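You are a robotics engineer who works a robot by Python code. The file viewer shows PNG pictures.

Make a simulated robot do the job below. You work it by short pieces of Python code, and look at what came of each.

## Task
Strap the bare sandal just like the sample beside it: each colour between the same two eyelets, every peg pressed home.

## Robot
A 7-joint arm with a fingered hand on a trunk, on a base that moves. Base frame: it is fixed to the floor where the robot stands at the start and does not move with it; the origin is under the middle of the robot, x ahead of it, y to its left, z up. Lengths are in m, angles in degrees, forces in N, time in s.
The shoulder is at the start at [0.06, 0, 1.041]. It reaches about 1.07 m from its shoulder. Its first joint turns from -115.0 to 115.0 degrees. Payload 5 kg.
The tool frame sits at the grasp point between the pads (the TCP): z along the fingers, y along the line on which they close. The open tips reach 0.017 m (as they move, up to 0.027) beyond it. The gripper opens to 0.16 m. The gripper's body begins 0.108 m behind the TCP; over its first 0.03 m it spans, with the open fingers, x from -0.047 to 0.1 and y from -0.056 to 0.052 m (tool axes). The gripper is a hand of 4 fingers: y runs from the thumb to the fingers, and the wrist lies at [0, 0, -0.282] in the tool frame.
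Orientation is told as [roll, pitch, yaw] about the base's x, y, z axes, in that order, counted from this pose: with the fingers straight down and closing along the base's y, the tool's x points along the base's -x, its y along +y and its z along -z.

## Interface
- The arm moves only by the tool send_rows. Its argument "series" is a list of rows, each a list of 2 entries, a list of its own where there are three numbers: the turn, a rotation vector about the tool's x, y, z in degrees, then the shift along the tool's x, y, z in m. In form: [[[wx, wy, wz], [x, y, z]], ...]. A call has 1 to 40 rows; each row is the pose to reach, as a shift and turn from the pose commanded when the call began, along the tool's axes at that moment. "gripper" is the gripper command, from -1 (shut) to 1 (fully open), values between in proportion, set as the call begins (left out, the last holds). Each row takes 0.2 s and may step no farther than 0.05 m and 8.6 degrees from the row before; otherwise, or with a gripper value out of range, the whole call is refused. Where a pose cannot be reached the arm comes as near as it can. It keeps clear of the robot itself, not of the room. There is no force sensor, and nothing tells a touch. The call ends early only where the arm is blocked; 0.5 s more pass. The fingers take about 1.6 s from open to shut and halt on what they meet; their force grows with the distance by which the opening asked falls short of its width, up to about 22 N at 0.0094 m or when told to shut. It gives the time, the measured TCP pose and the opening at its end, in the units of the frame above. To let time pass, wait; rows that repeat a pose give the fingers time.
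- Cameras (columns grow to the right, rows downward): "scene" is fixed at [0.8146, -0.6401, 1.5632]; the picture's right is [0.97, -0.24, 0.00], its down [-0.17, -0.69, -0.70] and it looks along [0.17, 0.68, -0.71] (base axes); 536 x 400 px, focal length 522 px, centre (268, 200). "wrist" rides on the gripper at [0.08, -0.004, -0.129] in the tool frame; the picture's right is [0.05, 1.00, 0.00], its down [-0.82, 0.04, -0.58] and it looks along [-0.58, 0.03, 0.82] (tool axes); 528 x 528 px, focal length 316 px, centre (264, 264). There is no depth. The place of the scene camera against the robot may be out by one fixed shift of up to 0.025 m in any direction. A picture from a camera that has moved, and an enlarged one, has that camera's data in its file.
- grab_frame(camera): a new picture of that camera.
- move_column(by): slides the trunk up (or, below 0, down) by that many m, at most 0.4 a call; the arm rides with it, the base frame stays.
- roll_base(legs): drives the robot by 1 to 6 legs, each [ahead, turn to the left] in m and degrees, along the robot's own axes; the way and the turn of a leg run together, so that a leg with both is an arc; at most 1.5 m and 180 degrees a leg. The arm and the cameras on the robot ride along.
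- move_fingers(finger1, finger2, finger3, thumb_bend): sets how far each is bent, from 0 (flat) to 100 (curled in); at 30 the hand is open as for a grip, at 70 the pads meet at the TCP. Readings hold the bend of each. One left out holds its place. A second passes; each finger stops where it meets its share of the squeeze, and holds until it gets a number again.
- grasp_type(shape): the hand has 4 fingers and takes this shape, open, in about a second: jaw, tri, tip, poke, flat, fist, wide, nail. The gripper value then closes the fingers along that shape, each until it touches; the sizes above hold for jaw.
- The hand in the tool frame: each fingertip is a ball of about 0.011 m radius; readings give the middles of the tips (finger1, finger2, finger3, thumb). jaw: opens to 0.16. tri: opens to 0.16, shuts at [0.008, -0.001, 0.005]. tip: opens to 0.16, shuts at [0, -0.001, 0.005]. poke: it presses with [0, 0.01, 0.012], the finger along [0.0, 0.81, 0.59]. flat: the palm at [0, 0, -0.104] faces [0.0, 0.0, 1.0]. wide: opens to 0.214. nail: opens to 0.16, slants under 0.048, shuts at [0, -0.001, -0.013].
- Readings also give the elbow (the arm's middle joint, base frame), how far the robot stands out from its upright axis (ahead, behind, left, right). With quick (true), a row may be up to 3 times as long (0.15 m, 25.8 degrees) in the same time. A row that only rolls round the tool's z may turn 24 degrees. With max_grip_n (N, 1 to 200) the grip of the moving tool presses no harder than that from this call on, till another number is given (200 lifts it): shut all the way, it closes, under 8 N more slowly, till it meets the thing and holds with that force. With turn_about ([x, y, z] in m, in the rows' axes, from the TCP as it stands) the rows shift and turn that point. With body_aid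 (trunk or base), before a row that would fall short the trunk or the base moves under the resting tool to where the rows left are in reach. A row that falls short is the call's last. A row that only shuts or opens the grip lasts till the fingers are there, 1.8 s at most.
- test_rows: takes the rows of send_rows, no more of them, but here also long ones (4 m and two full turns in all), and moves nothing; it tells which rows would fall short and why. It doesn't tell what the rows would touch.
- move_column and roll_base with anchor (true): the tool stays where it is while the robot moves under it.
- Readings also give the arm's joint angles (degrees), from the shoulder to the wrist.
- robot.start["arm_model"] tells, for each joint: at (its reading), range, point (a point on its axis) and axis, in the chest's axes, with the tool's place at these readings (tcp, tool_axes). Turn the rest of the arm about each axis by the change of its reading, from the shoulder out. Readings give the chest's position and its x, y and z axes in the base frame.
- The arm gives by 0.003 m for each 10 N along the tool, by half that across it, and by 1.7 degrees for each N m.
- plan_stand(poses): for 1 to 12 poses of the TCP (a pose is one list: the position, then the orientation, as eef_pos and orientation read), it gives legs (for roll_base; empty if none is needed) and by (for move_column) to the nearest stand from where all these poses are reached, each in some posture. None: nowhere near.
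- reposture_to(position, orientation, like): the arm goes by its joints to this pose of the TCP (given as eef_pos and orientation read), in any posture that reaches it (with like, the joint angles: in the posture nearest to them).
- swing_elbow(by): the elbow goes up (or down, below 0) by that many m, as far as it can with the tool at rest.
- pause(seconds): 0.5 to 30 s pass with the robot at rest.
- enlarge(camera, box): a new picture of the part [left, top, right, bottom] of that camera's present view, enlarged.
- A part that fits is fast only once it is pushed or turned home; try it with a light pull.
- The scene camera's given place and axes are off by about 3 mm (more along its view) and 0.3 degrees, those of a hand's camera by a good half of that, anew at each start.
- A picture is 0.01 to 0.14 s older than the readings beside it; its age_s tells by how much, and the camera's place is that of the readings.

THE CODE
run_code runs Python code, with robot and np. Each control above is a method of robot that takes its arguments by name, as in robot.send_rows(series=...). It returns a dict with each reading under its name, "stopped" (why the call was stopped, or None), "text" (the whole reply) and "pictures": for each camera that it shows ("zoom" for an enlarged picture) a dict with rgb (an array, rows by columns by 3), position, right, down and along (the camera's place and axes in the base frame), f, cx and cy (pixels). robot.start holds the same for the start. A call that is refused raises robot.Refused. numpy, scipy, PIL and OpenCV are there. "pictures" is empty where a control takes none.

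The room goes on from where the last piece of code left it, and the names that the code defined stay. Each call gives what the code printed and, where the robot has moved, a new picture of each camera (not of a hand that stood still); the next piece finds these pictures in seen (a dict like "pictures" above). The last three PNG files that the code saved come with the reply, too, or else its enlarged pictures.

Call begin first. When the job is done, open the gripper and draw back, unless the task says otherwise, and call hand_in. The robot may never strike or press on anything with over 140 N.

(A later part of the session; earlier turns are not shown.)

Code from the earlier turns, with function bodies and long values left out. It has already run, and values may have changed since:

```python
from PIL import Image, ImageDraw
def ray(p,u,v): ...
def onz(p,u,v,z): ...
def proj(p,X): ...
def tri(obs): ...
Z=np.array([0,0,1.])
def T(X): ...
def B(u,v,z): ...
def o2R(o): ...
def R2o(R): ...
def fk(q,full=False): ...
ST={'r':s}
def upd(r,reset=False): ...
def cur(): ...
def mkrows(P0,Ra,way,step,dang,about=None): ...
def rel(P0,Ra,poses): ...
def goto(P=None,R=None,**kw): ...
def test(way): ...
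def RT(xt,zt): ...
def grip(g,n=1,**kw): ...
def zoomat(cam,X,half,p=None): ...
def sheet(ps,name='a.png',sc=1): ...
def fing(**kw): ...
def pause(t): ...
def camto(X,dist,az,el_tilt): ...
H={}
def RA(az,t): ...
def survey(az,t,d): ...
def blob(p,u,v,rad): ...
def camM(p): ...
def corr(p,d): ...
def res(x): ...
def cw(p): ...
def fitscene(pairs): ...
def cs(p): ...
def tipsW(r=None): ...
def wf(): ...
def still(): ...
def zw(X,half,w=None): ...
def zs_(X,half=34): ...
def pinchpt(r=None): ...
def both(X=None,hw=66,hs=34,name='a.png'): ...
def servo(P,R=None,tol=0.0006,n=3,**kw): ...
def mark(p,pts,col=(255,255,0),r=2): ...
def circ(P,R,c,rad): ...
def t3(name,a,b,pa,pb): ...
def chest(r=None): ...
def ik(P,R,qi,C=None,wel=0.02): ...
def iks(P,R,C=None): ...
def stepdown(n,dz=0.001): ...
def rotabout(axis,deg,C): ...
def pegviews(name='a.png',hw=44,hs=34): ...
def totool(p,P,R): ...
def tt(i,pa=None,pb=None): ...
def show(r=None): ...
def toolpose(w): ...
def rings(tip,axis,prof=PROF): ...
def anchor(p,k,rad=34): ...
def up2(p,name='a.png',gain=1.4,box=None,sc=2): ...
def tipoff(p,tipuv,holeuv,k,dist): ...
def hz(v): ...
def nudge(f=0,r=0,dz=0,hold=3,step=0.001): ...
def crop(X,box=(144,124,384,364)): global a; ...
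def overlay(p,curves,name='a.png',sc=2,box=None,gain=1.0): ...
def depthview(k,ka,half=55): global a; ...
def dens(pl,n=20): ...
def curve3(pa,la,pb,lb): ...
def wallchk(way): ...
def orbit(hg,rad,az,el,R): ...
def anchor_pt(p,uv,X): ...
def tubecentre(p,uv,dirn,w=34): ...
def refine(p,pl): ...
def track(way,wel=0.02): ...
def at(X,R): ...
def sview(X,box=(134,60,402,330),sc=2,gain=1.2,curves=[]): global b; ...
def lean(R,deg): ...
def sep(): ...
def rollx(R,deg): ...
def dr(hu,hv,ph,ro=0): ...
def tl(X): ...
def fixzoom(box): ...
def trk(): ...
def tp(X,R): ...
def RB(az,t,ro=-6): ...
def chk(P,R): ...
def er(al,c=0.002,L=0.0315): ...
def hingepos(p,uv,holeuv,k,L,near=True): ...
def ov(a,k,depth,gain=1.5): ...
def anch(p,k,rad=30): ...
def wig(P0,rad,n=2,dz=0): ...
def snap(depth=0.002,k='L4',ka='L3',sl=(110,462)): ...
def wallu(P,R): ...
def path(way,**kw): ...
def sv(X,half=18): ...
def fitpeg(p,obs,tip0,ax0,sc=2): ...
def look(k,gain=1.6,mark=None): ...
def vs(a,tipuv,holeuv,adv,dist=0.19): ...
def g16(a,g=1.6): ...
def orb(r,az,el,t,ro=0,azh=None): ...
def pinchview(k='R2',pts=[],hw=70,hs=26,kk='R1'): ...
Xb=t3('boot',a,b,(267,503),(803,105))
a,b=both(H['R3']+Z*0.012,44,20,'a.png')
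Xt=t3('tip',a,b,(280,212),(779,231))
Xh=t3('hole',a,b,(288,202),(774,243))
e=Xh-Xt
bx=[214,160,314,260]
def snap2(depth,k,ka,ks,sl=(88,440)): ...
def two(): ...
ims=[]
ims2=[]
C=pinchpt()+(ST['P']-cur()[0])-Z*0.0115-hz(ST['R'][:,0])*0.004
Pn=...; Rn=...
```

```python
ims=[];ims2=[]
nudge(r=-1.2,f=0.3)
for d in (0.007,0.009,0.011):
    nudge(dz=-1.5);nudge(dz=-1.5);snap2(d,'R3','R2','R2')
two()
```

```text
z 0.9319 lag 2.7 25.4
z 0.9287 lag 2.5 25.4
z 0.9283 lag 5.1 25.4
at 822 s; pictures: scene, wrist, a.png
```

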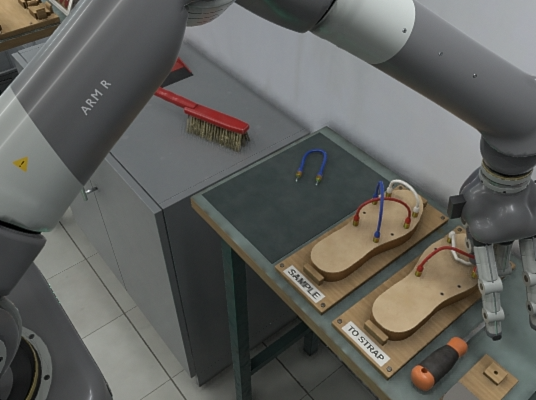

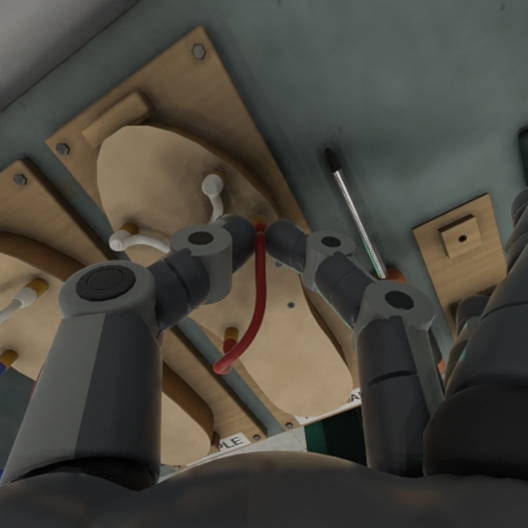

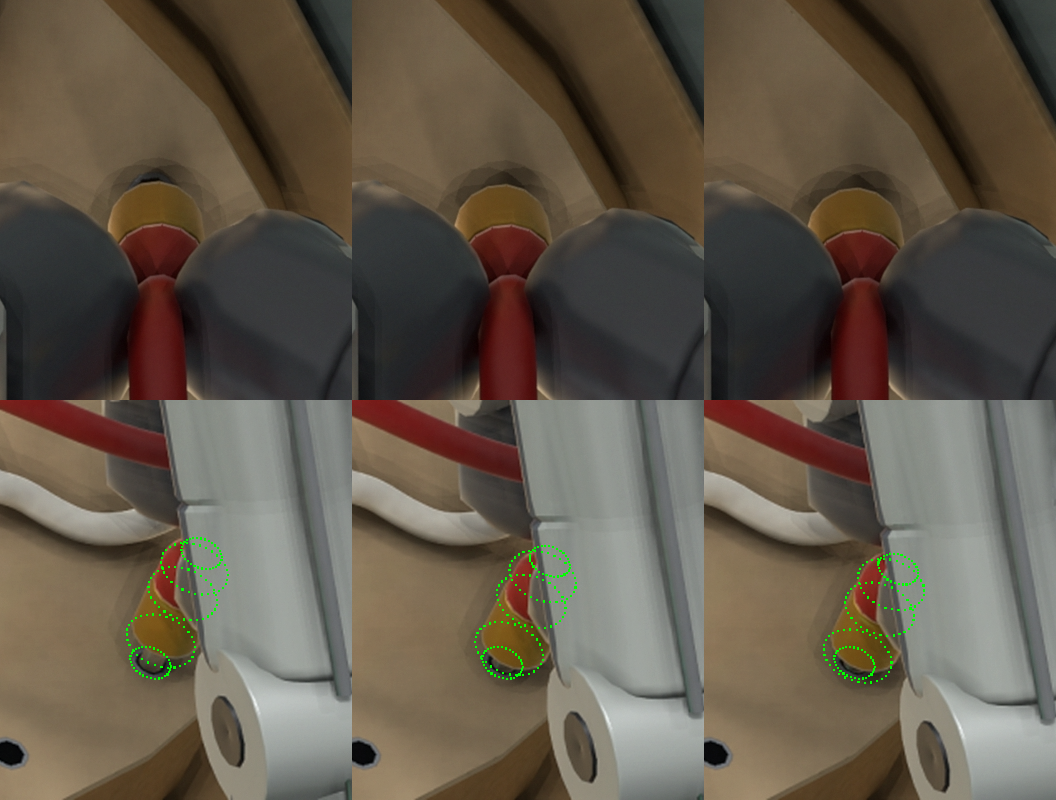

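```python
ims=[];ims2=[]
for d in (0.0128,0.0128,0.0128):
    stepdown(3,0.0012);snap2(d,'R3','R2','R2')
two()
```

```text
[ 1.0304 -0.7282  0.922 ] [ 1.0283 -0.7265  0.928 ] 6.0 [0.0, 8.0, 172.3] [[-0.6, 10.1, 8.4], [-0.9, -15.1, 5.1]]
[ 1.0304 -0.7282  0.9208] [ 1.0301 -0.7271  0.9271] 6.3 [0.0, 8.0, 172.3] [[-0.6, 10.1, 8.4], [-0.9, -15.1, 5.1]]
[ 1.0304 -0.7282  0.9196] [ 1.0273 -0.7271  0.9252] 5.6 [0.0, 8.0, 172.3] [[-0.6, 10.1, 8.4], [-0.9, -15.1, 5.1]]
z 0.9252 lag 5.6 25.4
[ 1.0304 -0.7282  0.9184] [ 1.0303 -0.7274  0.924 ] 5.6 [0.0, 8.1, 172.3] [[-0.6, 10.1, 8.4], [-0.9, -15.1, 5.1]]
[ 1.0304 -0.7282  0.9172] [ 1.0303 -0.7268  0.9229] 5.7 [0.0, 8.1, 172.3] [[-0.6, 10.1, 8.4], [-0.9, -15.1, 5.1]]
[ 1.0304 -0.7282  0.916 ] [ 1.0294 -0.7276  0.9225] 6.5 [-0.1, 8.0, 172.3] [[-0.6, 10.1, 8.4], [-0.9, -15.1, 5.1]]
z 0.9225 lag 6.5 25.4
[ 1.0304 -0.7282  0.9148] [ 1.0292 -0.7273  0.9223] 7.5 [0.0, 8.1, 172.3] [[-0.3, 11.1, 8.3], [-0.9, -15.1, 5.1]]
[ 1.0304 -0.7282  0.9136] [ 1.0296 -0.7266  0.9219] 8.3 [0.0, 8.1, 172.3] [[0.2, 10.1, 8.3], [-0.9, -15.1, 5.1]]
[ 1.0304 -0.7282  0.9124] [ 1.0304 -0.7268  0.9204] 8.0 [-0.1, 8.1, 172.3] [[0.1, 10.5, 7.1], [-0.9, -15.1, 5.1]]
z 0.9204 lag 8.0 25.7
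at 830 s; pictures: scene, wrist, a.png
```

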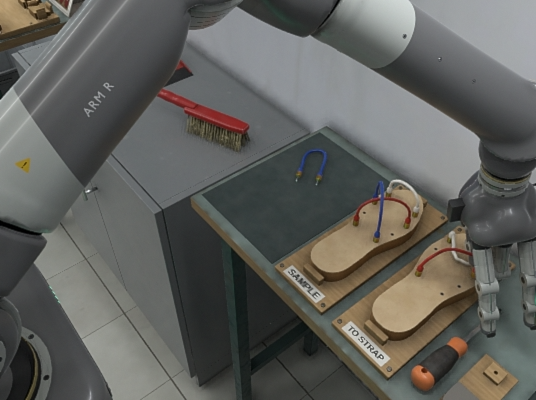

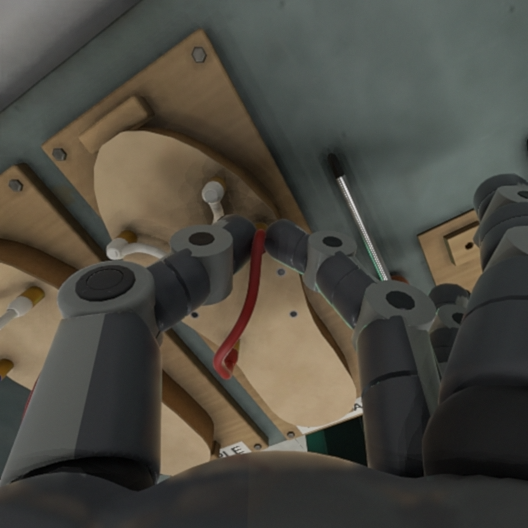

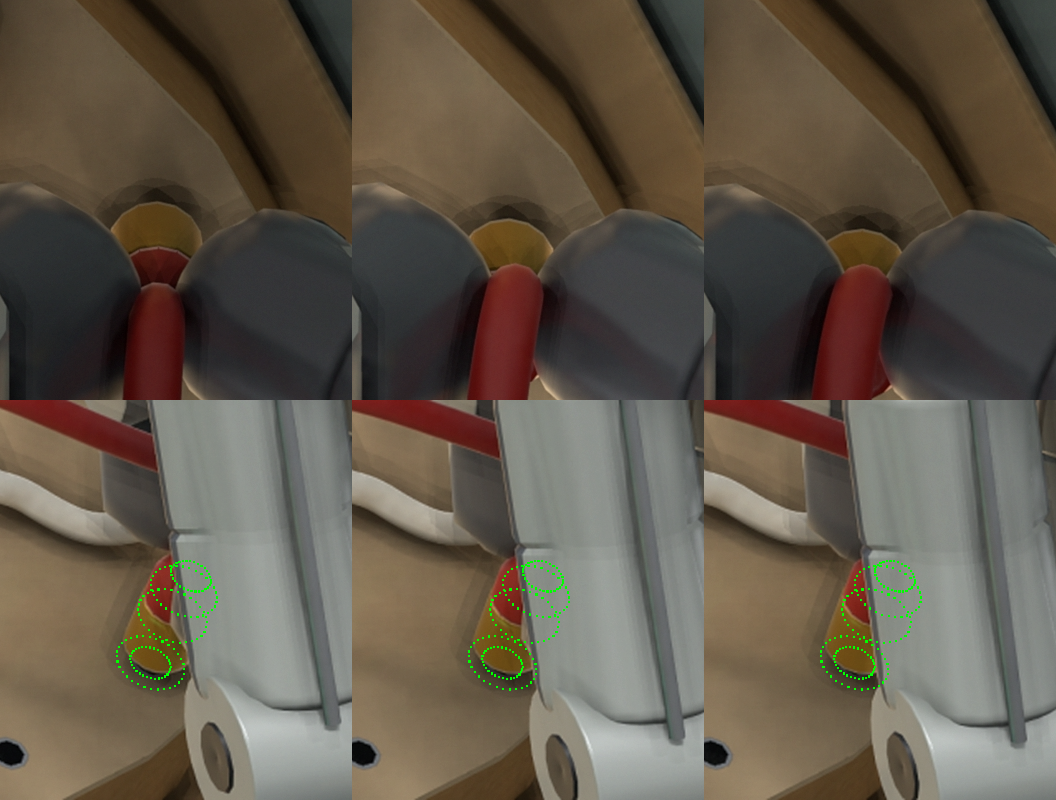

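```python
nudge(dz=9,f=-1.5,step=0.002)
grip(-0.8,6)
GO=np.array([-0.0005,-0.0022,0.006])
off=ST['P']-cur()[0];print(T(off))
Pn,Rn=at(H['R3']+Z*0.0245,RB(-32,0,0));path([(Pn+B(0.001,-0.002,0),Rn)],step=0.002,dang=2,hold=3)
peg=[H['R3']+Z*h for h in np.linspace(0,0.026,14)]
a,b=pinchview('R2',peg,kk='R2')
```

```text
grip -0.8 gap 0.016 bend [2.0, 66.0, 1.0, 66.0] tips [[0.0298, 0.1225, -0.0136], [0.0001, 0.0192, 0.0073], [-0.0301, 0.1247, -0.0156], [0.0002, -0.0203, 0.0042]] None
[ 0.002  -0.0028 -0.0001]
t 835.3 uvz [ 1.0291 -0.7252  0.918 ] ori [0.0, -0.2, 172.3] gap 0.016 stop None q [-11.6, 59.1, -45.4, 75.4, 22.5, 74.5, 62.3] | cmd-meas [ 2.2707 -2.7745  1.4651] 0.28
    elbow [ 0.7312 -0.5178  1.3536]
shift [ 1.907  -0.0075  0.    ] pinch [ 1.0314 -0.7248  0.9122]
at 835 s; pictures: scene, wrist, a.png
```

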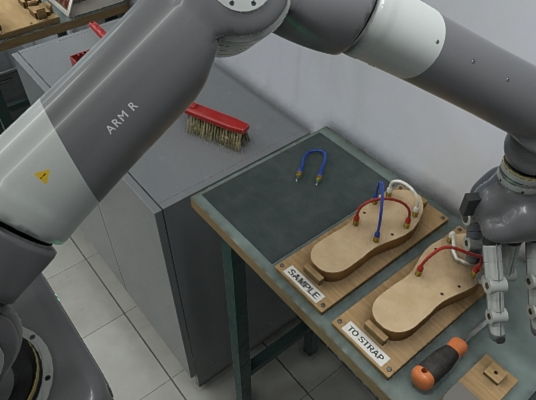

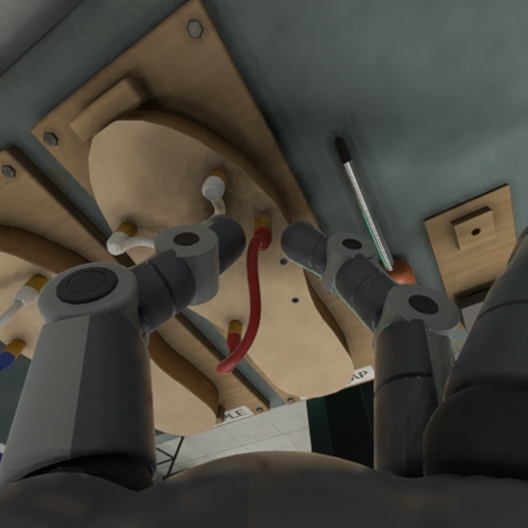

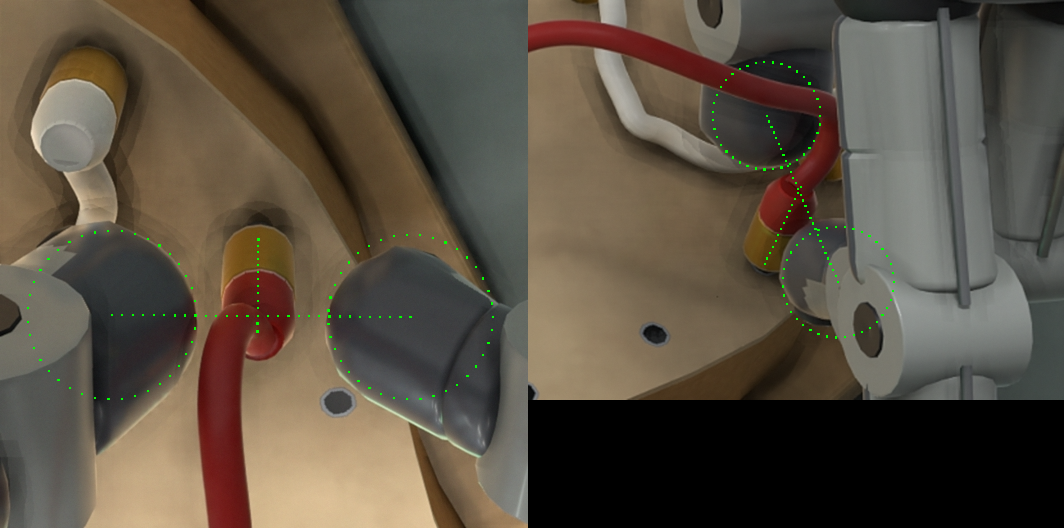

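```python
nudge(f=-0.5)
grip(-1,8,max_grip_n=22);print(sep())
ims=[];ims2=[];bx=[214,175,314,275]
for d in (0.0128,0.0128,0.0128):
    stepdown(3,0.0012);snap2(d,'R3','R2','R2')
two()
```

```text
grip -1 gap 0.0017 bend [27.0, 70.0, 26.0, 69.0] tips [[0.0292, 0.0944, 0.0043], [0.0002, 0.0105, 0.0061], [-0.0299, 0.0959, 0.0047], [0.0005, -0.014, 0.004]] None
24.6
[ 1.031  -0.7277  0.9183] [ 1.031  -0.7261  0.9193] 1.0 [0.0, -0.1, 172.3] [[0.2, 10.5, 6.1], [0.5, -14.0, 4.0]]
[ 1.031  -0.7277  0.9171] [ 1.0311 -0.7261  0.9189] 1.8 [0.0, -0.1, 172.3] [[-1.0, 11.7, 5.4], [0.5, -14.0, 4.0]]
[ 1.031  -0.7277  0.9159] [ 1.0309 -0.7259  0.9189] 3.0 [0.0, 0.1, 172.4] [[-1.0, 11.7, 5.4], [0.5, -14.0, 4.0]]
z 0.9189 lag 3.0 25.8
[ 1.031  -0.7277  0.9147] [ 1.0299 -0.7247  0.9177] 3.0 [-0.1, 0.1, 172.4] [[-1.0, 11.7, 5.4], [0.5, -14.0, 4.0]]
[ 1.031  -0.7277  0.9135] [ 1.0298 -0.7246  0.9175] 4.0 [-0.1, 0.2, 172.4] [[-1.0, 11.7, 5.4], [0.5, -14.0, 4.0]]
[ 1.031  -0.7277  0.9123] [ 1.0307 -0.7262  0.9187] 6.4 [-0.1, 0.2, 172.4] [[-1.0, 11.7, 5.4], [0.5, -14.0, 4.0]]
z 0.9187 lag 6.4 25.8
[ 1.031  -0.7277  0.9111] [ 1.0299 -0.7264  0.9183] 7.2 [-0.1, 0.2, 172.4] [[-1.0, 11.7, 5.4], [0.5, -14.0, 4.0]]
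[ 1.031  -0.7277  0.9099] [ 1.0309 -0.7252  0.9162] 6.3 [-0.1, 0.2, 172.4] [[-1.0, 11.7, 5.4], [0.5, -14.0, 4.0]]
[ 1.031  -0.7277  0.9087] [ 1.03   -0.7272  0.9153] 6.6 [-0.1, 0.2, 172.4] [[-1.0, 11.7, 5.4], [0.5, -14.0, 4.0]]
z 0.9153 lag 6.6 25.8
at 845 s; pictures: scene, wrist, a.png
```

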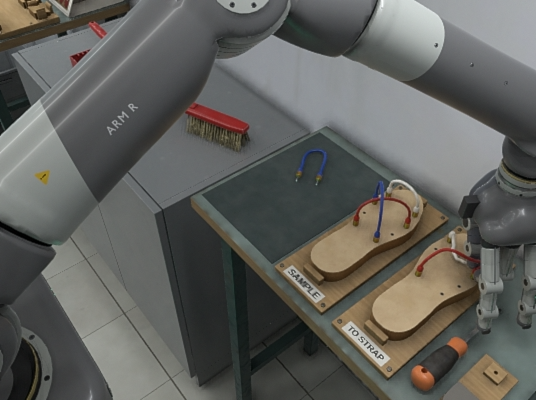

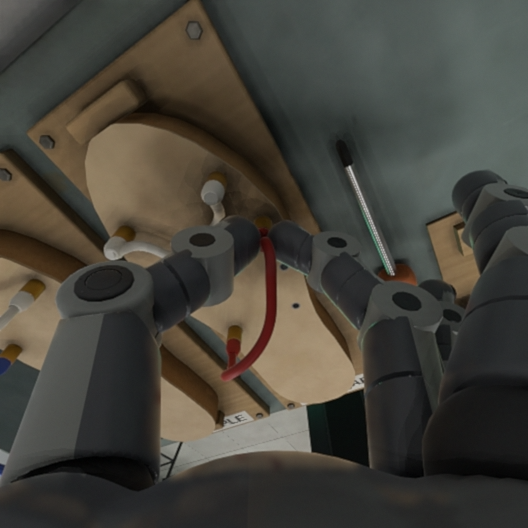

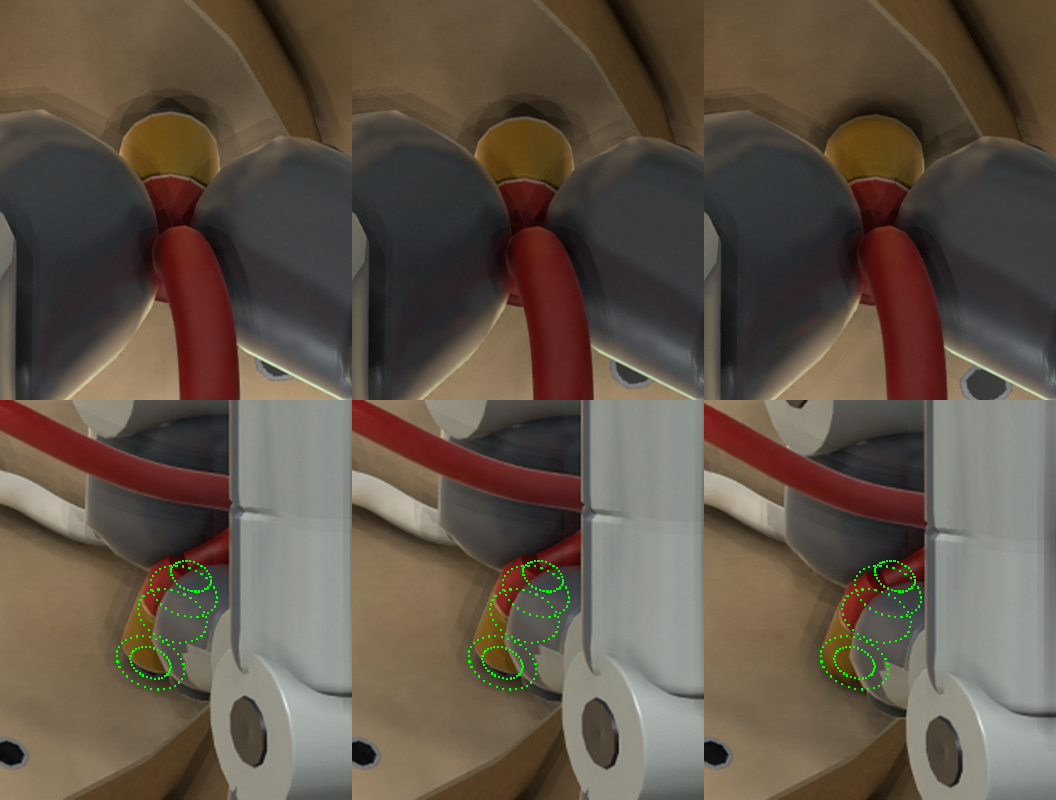

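```python
stepdown(4,0.0011)
nudge(dz=11,step=0.003)
grip(-0.75,6)
nudge(f=14,dz=8,step=0.003)
nudge(f=10,dz=25,step=0.005)
path([(B(1.02,-0.745,1.02),RB(-25,0,0))],step=0.01,quiet=True)
path([(B(0.96,-0.70,1.04),RB(10,0,0))],step=0.015,hold=2)
a,b=both(B(1.01,-0.69,0.91),80,40,'a.png')
```

```text
[ 1.031  -0.7277  0.9076] [ 1.0297 -0.7269  0.9148] 7.2 [0.1, 0.1, 172.3] [[-1.0, 11.7, 5.4], [0.5, -14.0, 4.0]]
[ 1.031  -0.7277  0.9065] [ 1.0297 -0.7271  0.9148] 8.3 [0.0, 0.1, 172.3] [[-1.0, 11.7, 5.4], [0.5, -14.0, 4.0]]
[ 1.031  -0.7277  0.9054] [ 1.0305 -0.7256  0.9143] 8.9 [0.0, 0.1, 172.3] [[-1.0, 11.7, 5.4], [0.5, -14.0, 4.0]]
[ 1.031  -0.7277  0.9043] [ 1.0307 -0.7257  0.9142] 9.9 [-0.2, 0.1, 172.4] [[-1.0, 11.7, 5.4], [0.5, -14.0, 4.0]]
grip -0.75 gap 0.023 bend [3.0, 65.0, 1.0, 64.0] tips [[0.03, 0.123, -0.0139], [-0.0001, 0.021, 0.0057], [-0.0295, 0.1247, -0.0147], [0.0001, -0.0228, 0.0038]] None
t 859.5 uvz [ 0.9587 -0.6968  1.0412] ori [-0.4, 0.0, -145.7] gap 0.0221 stop None q [-15.6, 37.0, -41.5, 90.3, 6.2, 74.3, 26.8] | cmd-meas [ 1.3369 -3.2109 -1.2   ] 0.45
    elbow [ 0.6413 -0.5148  1.4697]
at 859 s; pictures: scene, wrist, a.png
```

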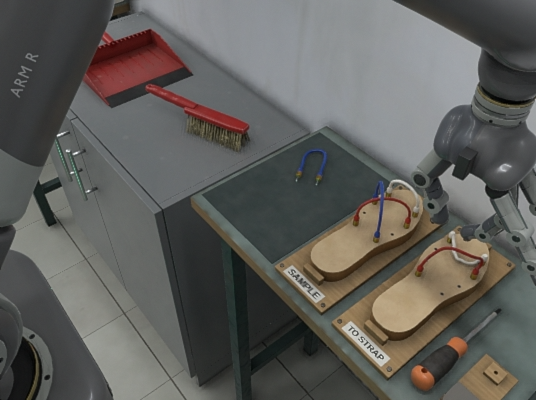

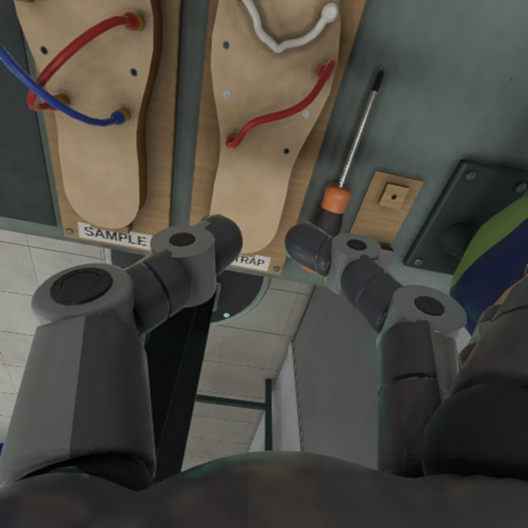

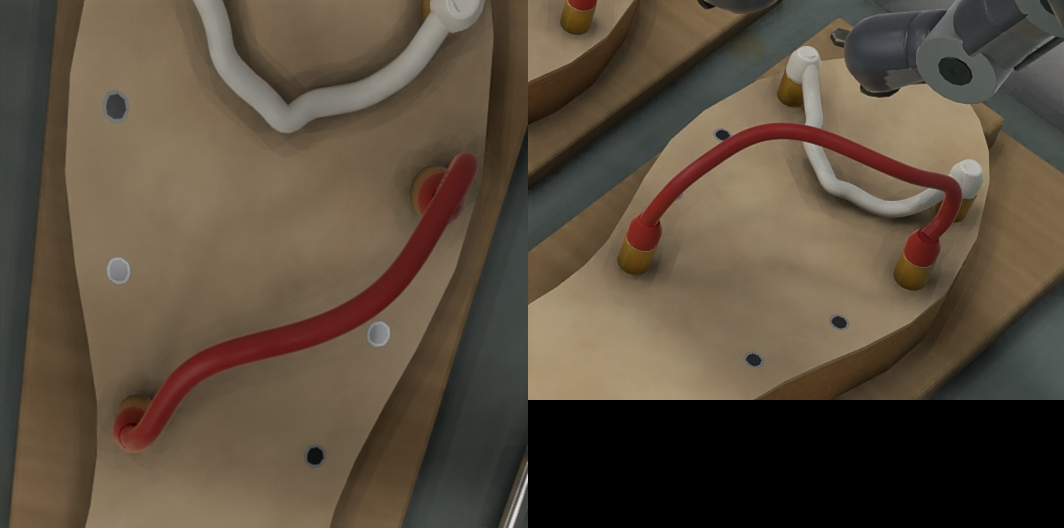

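```python
way=[(B(0.95,-0.60,1.07),RB(20,0,0)),(B(0.96,-0.45,1.07),RB(34,0,0)),(B(0.975,-0.39,1.03),RB(34,0,0))]
path(way,dang=7,quiet=True)
ST['r']=robot.grasp_type(shape='nail');grip(-0.85,8,max_grip_n=5)
path([(B(0.985,-0.385,0.99),RB(34,0,0))],hold=2)
a,b=both(B(1.025,-0.35,0.86),90,34,'a.png')
```

```text
grip -0.85 gap 0.0117 bend [1.0, 72.0, 1.0, 58.0] tips [[0.0301, 0.1251, -0.0144], [-0.0004, 0.0158, -0.0119], [-0.03, 0.124, -0.0143], [-0.0001, -0.019, -0.0149]] None
t 868.9 uvz [ 0.9844 -0.3814  0.9926] ori [-0.1, 0.0, -121.7] gap 0.0117 stop None q [-37.5, 42.8, -31.5, 84.3, 4.9, 70.3, 37.2] | cmd-meas [ 0.6126 -3.6444 -2.6   ] 0.22
    elbow [ 0.6251 -0.3992  1.4411]
at 869 s; pictures: scene, wrist, a.png
```

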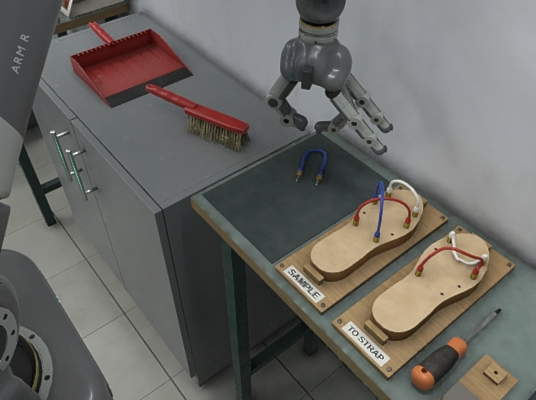

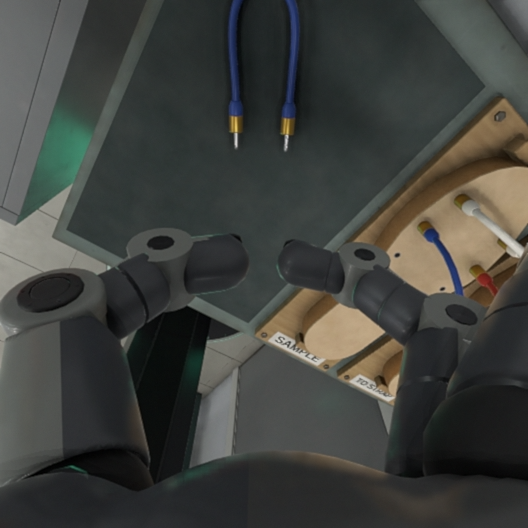

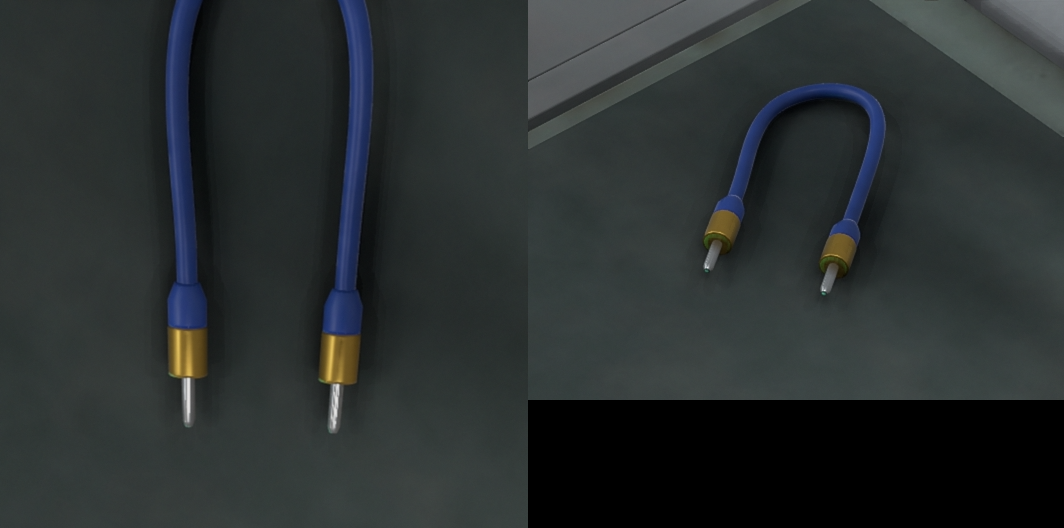

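```python
w=cw(wf())
for n,p in (('tipL',(189,426)),('bootL',(187,285)),('tipR',(333,432)),('bootR',(347,290)),('cR1',(349,245)),('cR2',(353,200)),('cL1',(185,240))): print(n,T(onz(a,*p,0.8565)))
for n,p,z in (('board corner',(503,95),0.861),('board corner2',(256,338),0.861),('sole edge',(400,218),0.889),('sole edge2',(440,178),0.889),('sole edge3',(485,160),0.889),('mat edge',(400,175),0.852)): print(n,T(onz(w,*p,z)))
CP=onz(a,349,245,0.8565);bR=onz(a,347,290,0.8565);dd=hz(CP-bR);CP=bR+dd*0.012;CP[2]=0.8547
GO=np.array([0,-0.0016,-0.004])
for az in (27,30,34):
    Pn,Rn=at(CP,RB(az,-4,-4.5));chk(Pn,Rn);print(wallu(Pn,Rn),[T(Pn+Rn@h) for h in ([0.03,0.095,0.004],[-0.03,0.095,0.004],[-0.03,0.136,-0.015])])
```

```text
tipL [ 0.9797 -0.3575  0.8565]
bootL [ 1.0087 -0.3374  0.8565]
tipR [ 1.0025 -0.3905  0.8565]
bootR [ 1.0324 -0.3709  0.8565]
cR1 [ 1.0405 -0.3648  0.8565]
cR2 [ 1.0485 -0.3595  0.8565]
cL1 [ 1.0168 -0.3313  0.8565]
board corner [ 1.1298 -0.4913  0.861 ]
board corner2 [ 0.8112 -0.4998  0.861 ]
sole edge [ 1.0231 -0.4915  0.889 ]
sole edge2 [ 1.0629 -0.4889  0.889 ]
sole edge3 [ 1.0908 -0.5036  0.889 ]
mat edge [ 1.0456 -0.4838  0.852 ]
pinch [ 1.0426 -0.3656  0.8508] f1 [ 1.127  -0.4613  0.8729] f3 [ 1.073  -0.4875  0.8769] cam [ 1.1435 -0.327   0.9528] [ 1.1443 -0.3238  0.9847] thumb [ 1.0035 -0.283   0.8887] dR4 0.355
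1.144583613842285 [array([ 1.1126, -0.4365,  0.8522]), array([ 1.0593, -0.4637,  0.8564]), array([ 1.0785, -0.4981,  0.8785])]
pinch [ 1.0427 -0.3655  0.8508] f1 [ 1.132  -0.4567  0.8729] f3 [ 1.0795 -0.4857  0.8769] cam [ 1.1414 -0.3218  0.9528] [ 1.1421 -0.3185  0.9847] thumb [ 0.9994 -0.2852  0.8887] dR4 0.355
1.1438451585238367 [array([ 1.1163, -0.4327,  0.8522]), array([ 1.0645, -0.4627,  0.8564]), array([ 1.0855, -0.496 ,  0.8785])]
pinch [ 1.0428 -0.3655  0.8508] f1 [ 1.1382 -0.4502  0.8729] f3 [ 1.0879 -0.4828  0.8769] cam [ 1.1382 -0.3149  0.9528] [ 1.1387 -0.3116  0.9847] thumb [ 0.994  -0.2883  0.8887] dR4 0.355
1.1499921033422857 [array([ 1.121 , -0.4274,  0.8522]), array([ 1.0713, -0.4608,  0.8564]), array([ 1.0946, -0.4926,  0.8785])]
at 869 s; pictures: none, as the robot has not moved
```

```python
CP=bR+dd*0.0125+B(-0.001,0.0005,0);CP[2]=0.8547;Rp=RB(34.5,-4,-4.5)
off0=B(0.001,-0.003,-0.0015)
way=[(at(CP+Z*0.08,Rp)[0]+off0,Rp),(at(CP+Z*0.03,Rp)[0]+off0,Rp)];print(wallu(*way[1]))
path(way,step=0.012,hold=2)
path([(at(CP+Z*0.014,Rp)[0]+off0,Rp)],step=0.004,hold=2)
a,b=both(CP+B(0,0,0.005),90,40,'a.png');print(T(tipsW()[2]),T(tipsW()[0]),ST['r']['bend'])
```

```text
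1.151124777240674
t 872.0 uvz [ 1.0437 -0.367   0.8814] ori [4.1, -3.9, -120.9] gap 0.0117 stop None q [-34.2, 61.8, -29.6, 66.0, 4.2, 71.5, 41.2] | cmd-meas [-0.4668 -0.7123 -2.0527] 0.42
    elbow [ 0.6924 -0.3746  1.3348]
t 873.3 uvz [ 1.0431 -0.3656  0.8637] ori [4.1, -3.9, -120.9] gap 0.0117 stop None q [-34.1, 63.1, -29.1, 65.9, 5.0, 69.9, 41.8] | cmd-meas [ 0.1194 -2.0784 -0.3527] 0.42
    elbow [ 0.694  -0.3771  1.321 ]
[ 1.0894 -0.4827  0.8888] [ 1.1394 -0.4495  0.8849] [1.0, 72.0, 1.0, 58.0]
at 873 s; pictures: scene, wrist, a.png
```

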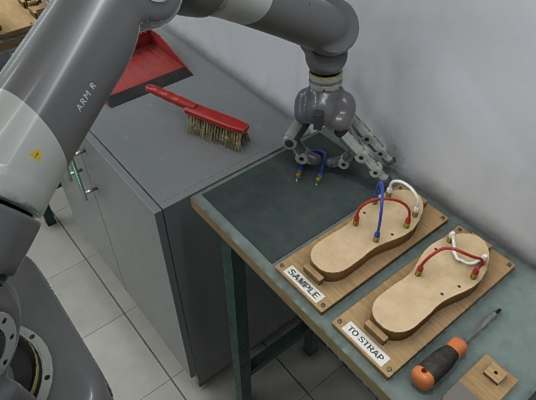

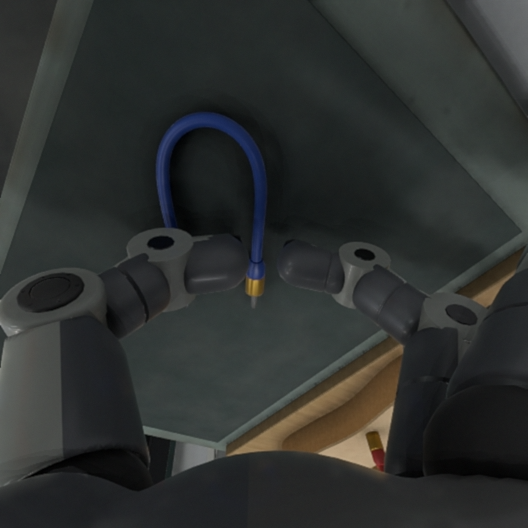

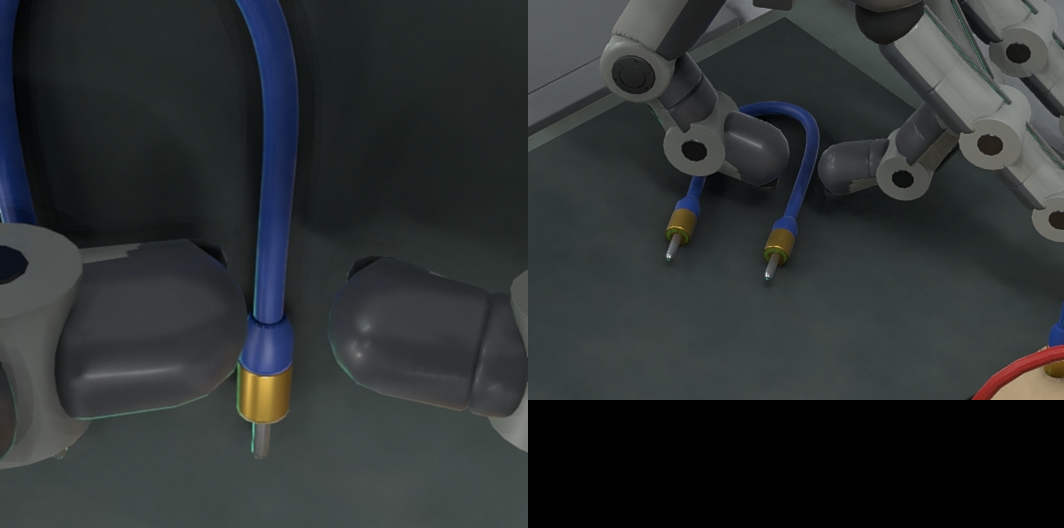

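```python
P,R=cur()
for n,p,z in (('boot',(268,320),0.8572),('c1',(271,270),0.8565),('c2',(277,200),0.856)):
    print(n,tl(onz(a,*p,z)),T(onz(a,*p,z)))
print('nail mid',tl(P+R@GO))
c=onz(a,271,270,0.8565);dy=(tl(c)[1]-tl(P+R@GO)[1])-1.2;dx=tl(onz(a,268,320,0.8572))[0]+12-tl(P+R@GO)[0];print(dx,dy)
nudge(f=dx,r=dy,dz=-5,step=0.002)
stepdown(3,0.002);stepdown(3,0.001)
a,b=both(CP+B(0,0,0.005),70,30,'a.png');print(ST['r']['bend'])
```

```text
boot [-14.1  -1.8   6.5] [ 1.0305 -0.3721  0.8572]
c1 [-3.5 -1.7  7.2] [ 1.0393 -0.3662  0.8565]
c2 [10.3 -1.2  7.7] [ 1.0509 -0.3587  0.856 ]
nail mid [ 0.3 -1.9 -3.9]
-2.3999999999999995 -1.0
[ 1.0407 -0.3682  0.8563] [ 1.04   -0.3669  0.8551] -1.2 [4.1, -3.9, -120.9] [[0.5, 17.6, -12.2], [-0.1, -19.0, -14.9]]
[ 1.0407 -0.3682  0.8543] [ 1.0393 -0.3663  0.8557] 1.4 [4.1, -3.9, -120.9] [[0.5, 17.6, -12.2], [-0.1, -19.0, -14.9]]
[ 1.0407 -0.3682  0.8523] [ 1.0392 -0.3674  0.8532] 0.9 [4.0, -3.9, -121.0] [[0.5, 17.6, -12.2], [-0.1, -19.0, -14.9]]
[ 1.0407 -0.3682  0.8513] [ 1.0391 -0.3656  0.8525] 1.2 [4.0, -4.0, -121.0] [[0.5, 17.6, -12.2], [-0.1, -19.0, -14.9]]
[ 1.0407 -0.3682  0.8503] [ 1.0381 -0.366   0.8531] 2.8 [3.9, -3.7, -120.9] [[0.5, 17.6, -12.2], [-0.1, -19.0, -14.9]]
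[ 1.0407 -0.3682  0.8493] [ 1.0381 -0.3662  0.8529] 3.6 [3.7, -3.7, -120.9] [[0.5, 17.6, -12.2], [-0.1, -19.0, -14.9]]
[1.0, 72.0, 1.0, 58.0]
at 879 s; pictures: scene, wrist, a.png
```

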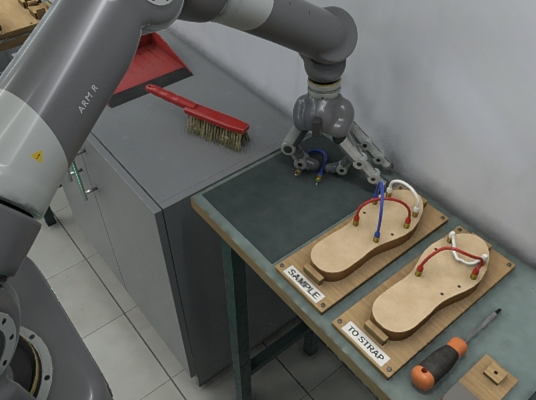

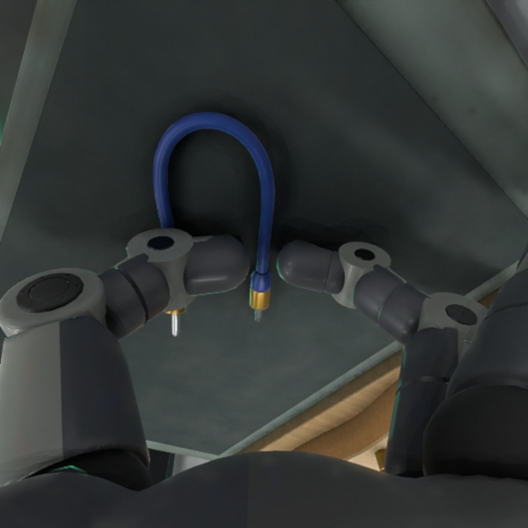

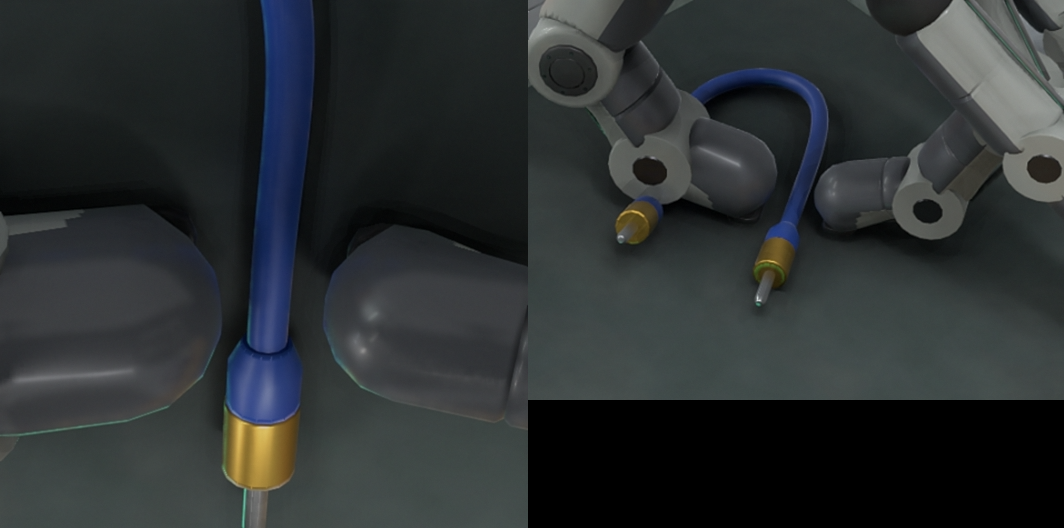

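```python
nudge(dz=0.7,f=0.5)
grip(-1,1,max_grip_n=5)
a1=zw(CP,60)
goto(ST['P']+Z*0.016,step=0.004,hold=2)
a2=zw(CP+Z*0.012,60);b=zs_(CP+B(0,0,0.01),34);sheet([a1,a2],'b.png');sheet([a2,b]);print(ST['r']['fingertips'])
```

```text
grip -1 gap 0.0 bend [1.0, 76.0, 1.0, 59.0] tips [[0.0301, 0.1251, -0.0144], [-0.0003, 0.0053, -0.0122], [-0.03, 0.124, -0.0143], [0.0, -0.0177, -0.0139]] None
t 883.1 uvz [ 1.0399 -0.3653  0.8671] ori [4.1, -4.0, -120.9] gap 0.0 stop None q [-34.3, 62.6, -29.1, 66.5, 4.9, 69.7, 42.0] | cmd-meas [ 1.1747 -2.5853 -1.0527] 0.41
    elbow [ 0.6956 -0.3734  1.3272]
[[0.0296, 0.0991, 0.0026], [-0.0003, 0.0053, -0.0122], [-0.0303, 0.1062, -0.0014], [-0.0003, -0.0161, -0.0141]]
at 883 s; pictures: scene, wrist, b.png, a.png
```

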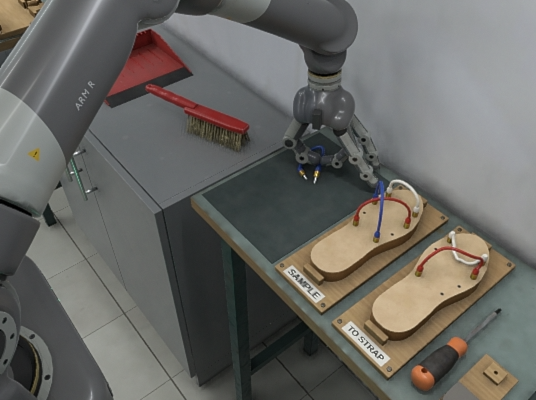

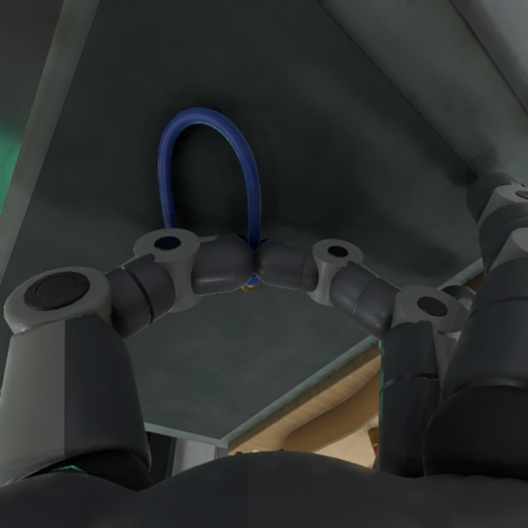

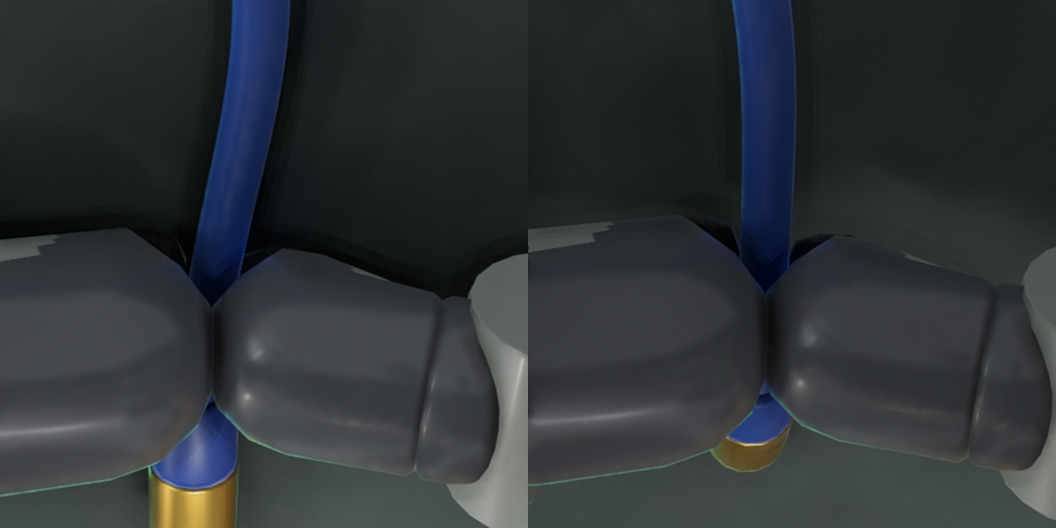

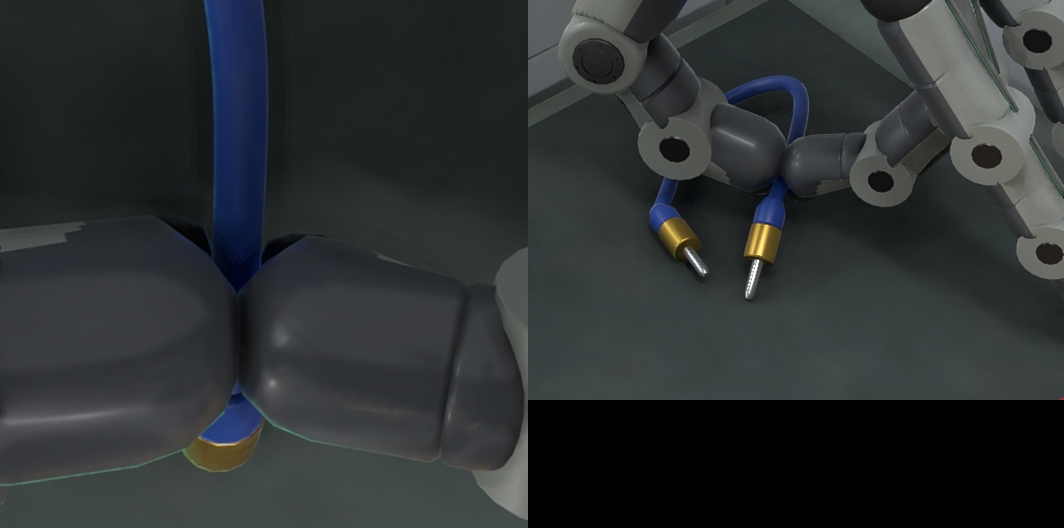

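```python
goto(ST['P']+Z*0.03+B(-0.006,0.004,0),step=0.005,quiet=True)
grip(-1,1,max_grip_n=12)
goto(ST['P']+Z*0.09+B(-0.03,0,0),step=0.008,hold=3)
a,b=both(pinchpt()+B(0.01,0.01,-0.035),110,45,'a.png')
```

```text
grip -1 gap 0.0 bend [25.0, 76.0, 17.0, 86.0] tips [[0.0295, 0.097, 0.0035], [-0.0003, 0.0053, -0.0122], [-0.0301, 0.1052, 0.0011], [0.0, -0.0151, -0.0137]] None
t 889.0 uvz [ 1.0045 -0.3621  0.987 ] ori [4.1, -4.0, -120.9] gap 0.0 stop None q [-39.9, 49.1, -33.5, 74.9, -0.1, 77.1, 39.6] | cmd-meas [ 0.6013 -1.8725 -0.9527] 0.41
    elbow [ 0.6399 -0.3787  1.4088]
at 889 s; pictures: scene, wrist, a.png
```

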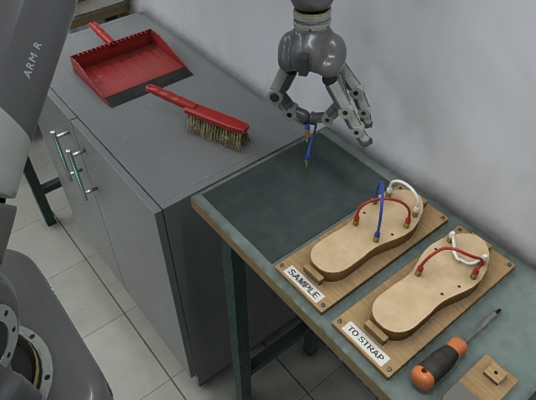

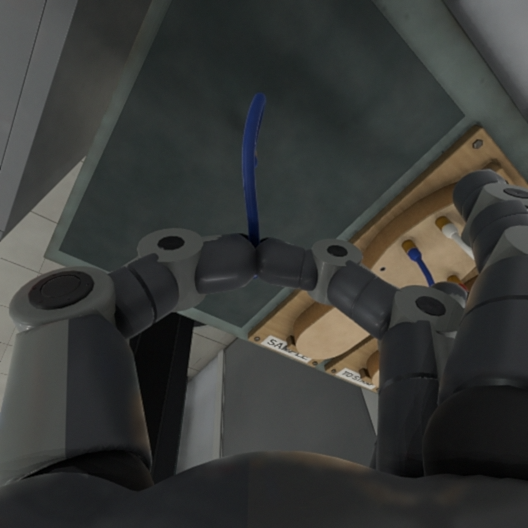

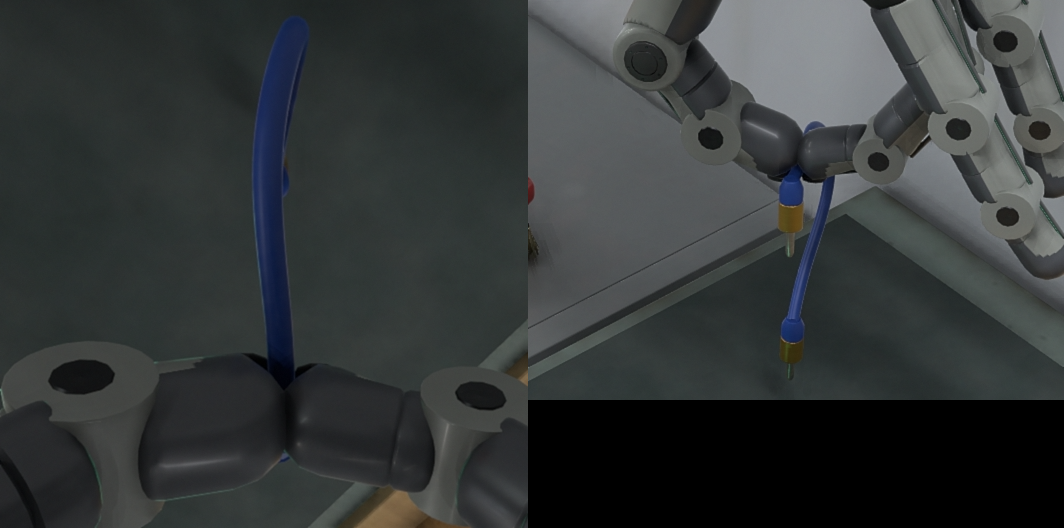

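```python
way=[(B(0.97,-0.38,1.09),RB(35,0,0)),(B(0.88,-0.50,1.09),RB(38,0,0)),(B(0.85,-0.72,1.09),RB(42,5,0))]
path(way,step=0.015,dang=4,hold=3)
a,b=both(B(0.86,-0.83,0.87),80,50,'a.png')
```

```text
t 896.6 uvz [ 0.8482 -0.7188  1.0905] ori [-0.1, 5.2, -113.9] gap 0.0 stop None q [-15.9, 16.6, -43.2, 109.7, 0.6, 67.7, -6.4] | cmd-meas [ 1.7942 -1.2384 -0.5   ] 0.45
    elbow [ 0.5253 -0.5524  1.5412]
at 898 s; pictures: scene, wrist, a.png
```

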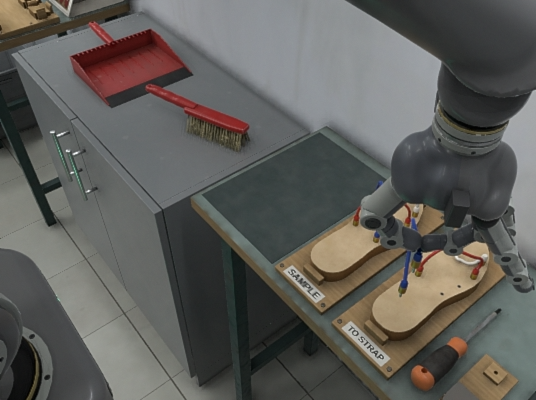

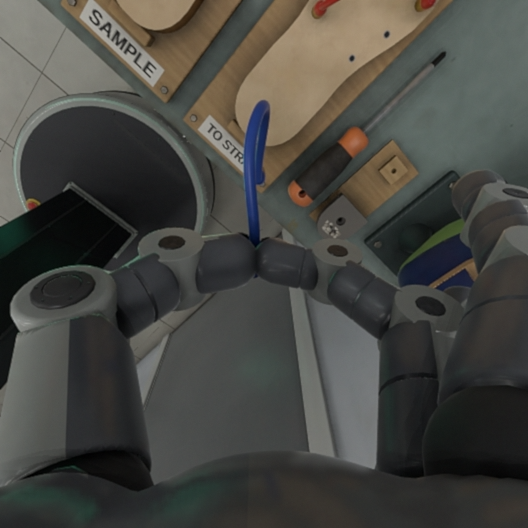

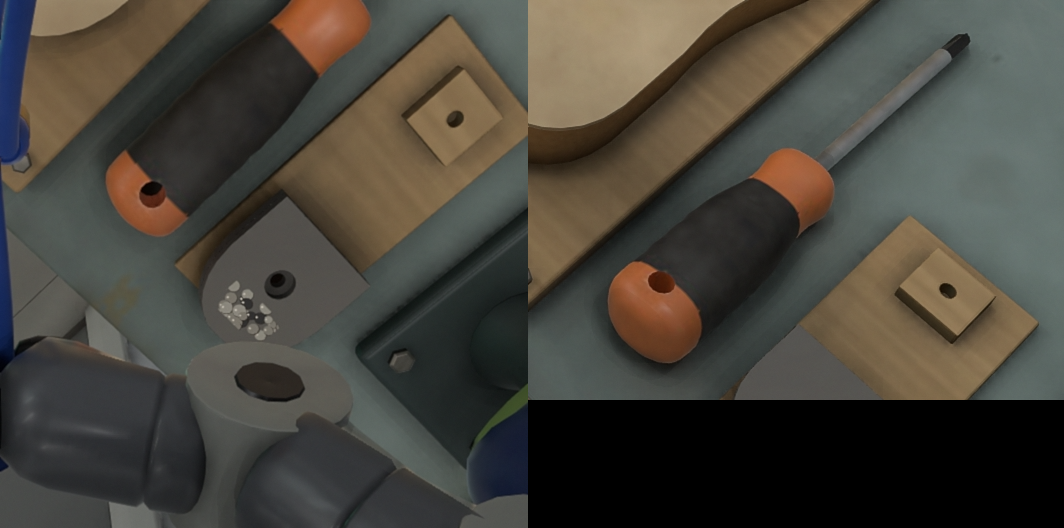

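```python
t3('heel corner',a,b,(287,196),(799,327));t3('handle hole',a,b,(152,194),(661,282));t3('block hole',a,b,(456,119),(947,291))
print(T(onz(a,279,284,0.89)))
def low(P,R):
    pts={'box1':[-0.064,0.012,-0.128],'box2':[-0.064,0.012,-0.16],'body':[-0.047,0.05,-0.108],'body2':[-0.047,-0.056,-0.12],'f3tip':[-0.041,0.095,0.004],'f3open':[-0.041,0.125,-0.015],'f3dip':[-0.041,0.085,-0.02],'f3pip':[-0.042,0.07,-0.055],'f3mcp':[-0.045,0.04,-0.1],'wrist':[-0.05,0,-0.282]}
    for k,v in pts.items(): print(k,T(P+R@np.array(v)))
for az,t,ro in ((45,66,-4),(35,66,-4)):
    print(az);low(H['R1']+B(0.004,0.002,0.024),RB(az,t,ro))
```

```text
heel corner [ 0.8817 -0.8149  0.8711] [0.3543 0.3543]
handle hole [ 0.8507 -0.7768  0.8831] [0.4419 0.4419]
block hole [ 0.9391 -0.8383  0.8627] [0.656 0.656]
[ 0.8613 -0.8302  0.89  ]
45
box1 [ 0.8718 -0.8145  0.9068]
box2 [ 0.8496 -0.8336  0.9197]
body [ 0.9156 -0.8263  0.9152]
body2 [ 0.8373 -0.7539  0.9171]
f3tip [ 1.0247 -0.7917  0.8766]
f3open [ 1.0314 -0.8255  0.8851]
f3dip [ 1.0015 -0.7984  0.886 ]
f3pip [ 0.967  -0.8083  0.8989]
f3mcp [ 0.9151 -0.8134  0.9135]
wrist [ 0.761  -0.8931  0.9817]
35
box1 [ 0.8553 -0.7957  0.9068]
box2 [ 0.8301 -0.8106  0.9197]
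body [ 0.8964 -0.8149  0.9152]
body2 [ 0.8319 -0.73    0.9171]
f3tip [ 1.0099 -0.7998  0.8766]
f3open [ 1.0106 -0.8342  0.8851]
f3dip [ 0.9858 -0.8024  0.886 ]
f3pip [ 0.9502 -0.8061  0.8989]
f3mcp [ 0.8982 -0.8022  0.9135]
wrist [ 0.7326 -0.8539  0.9817]
at 898 s; pictures: none, as the robot has not moved
```

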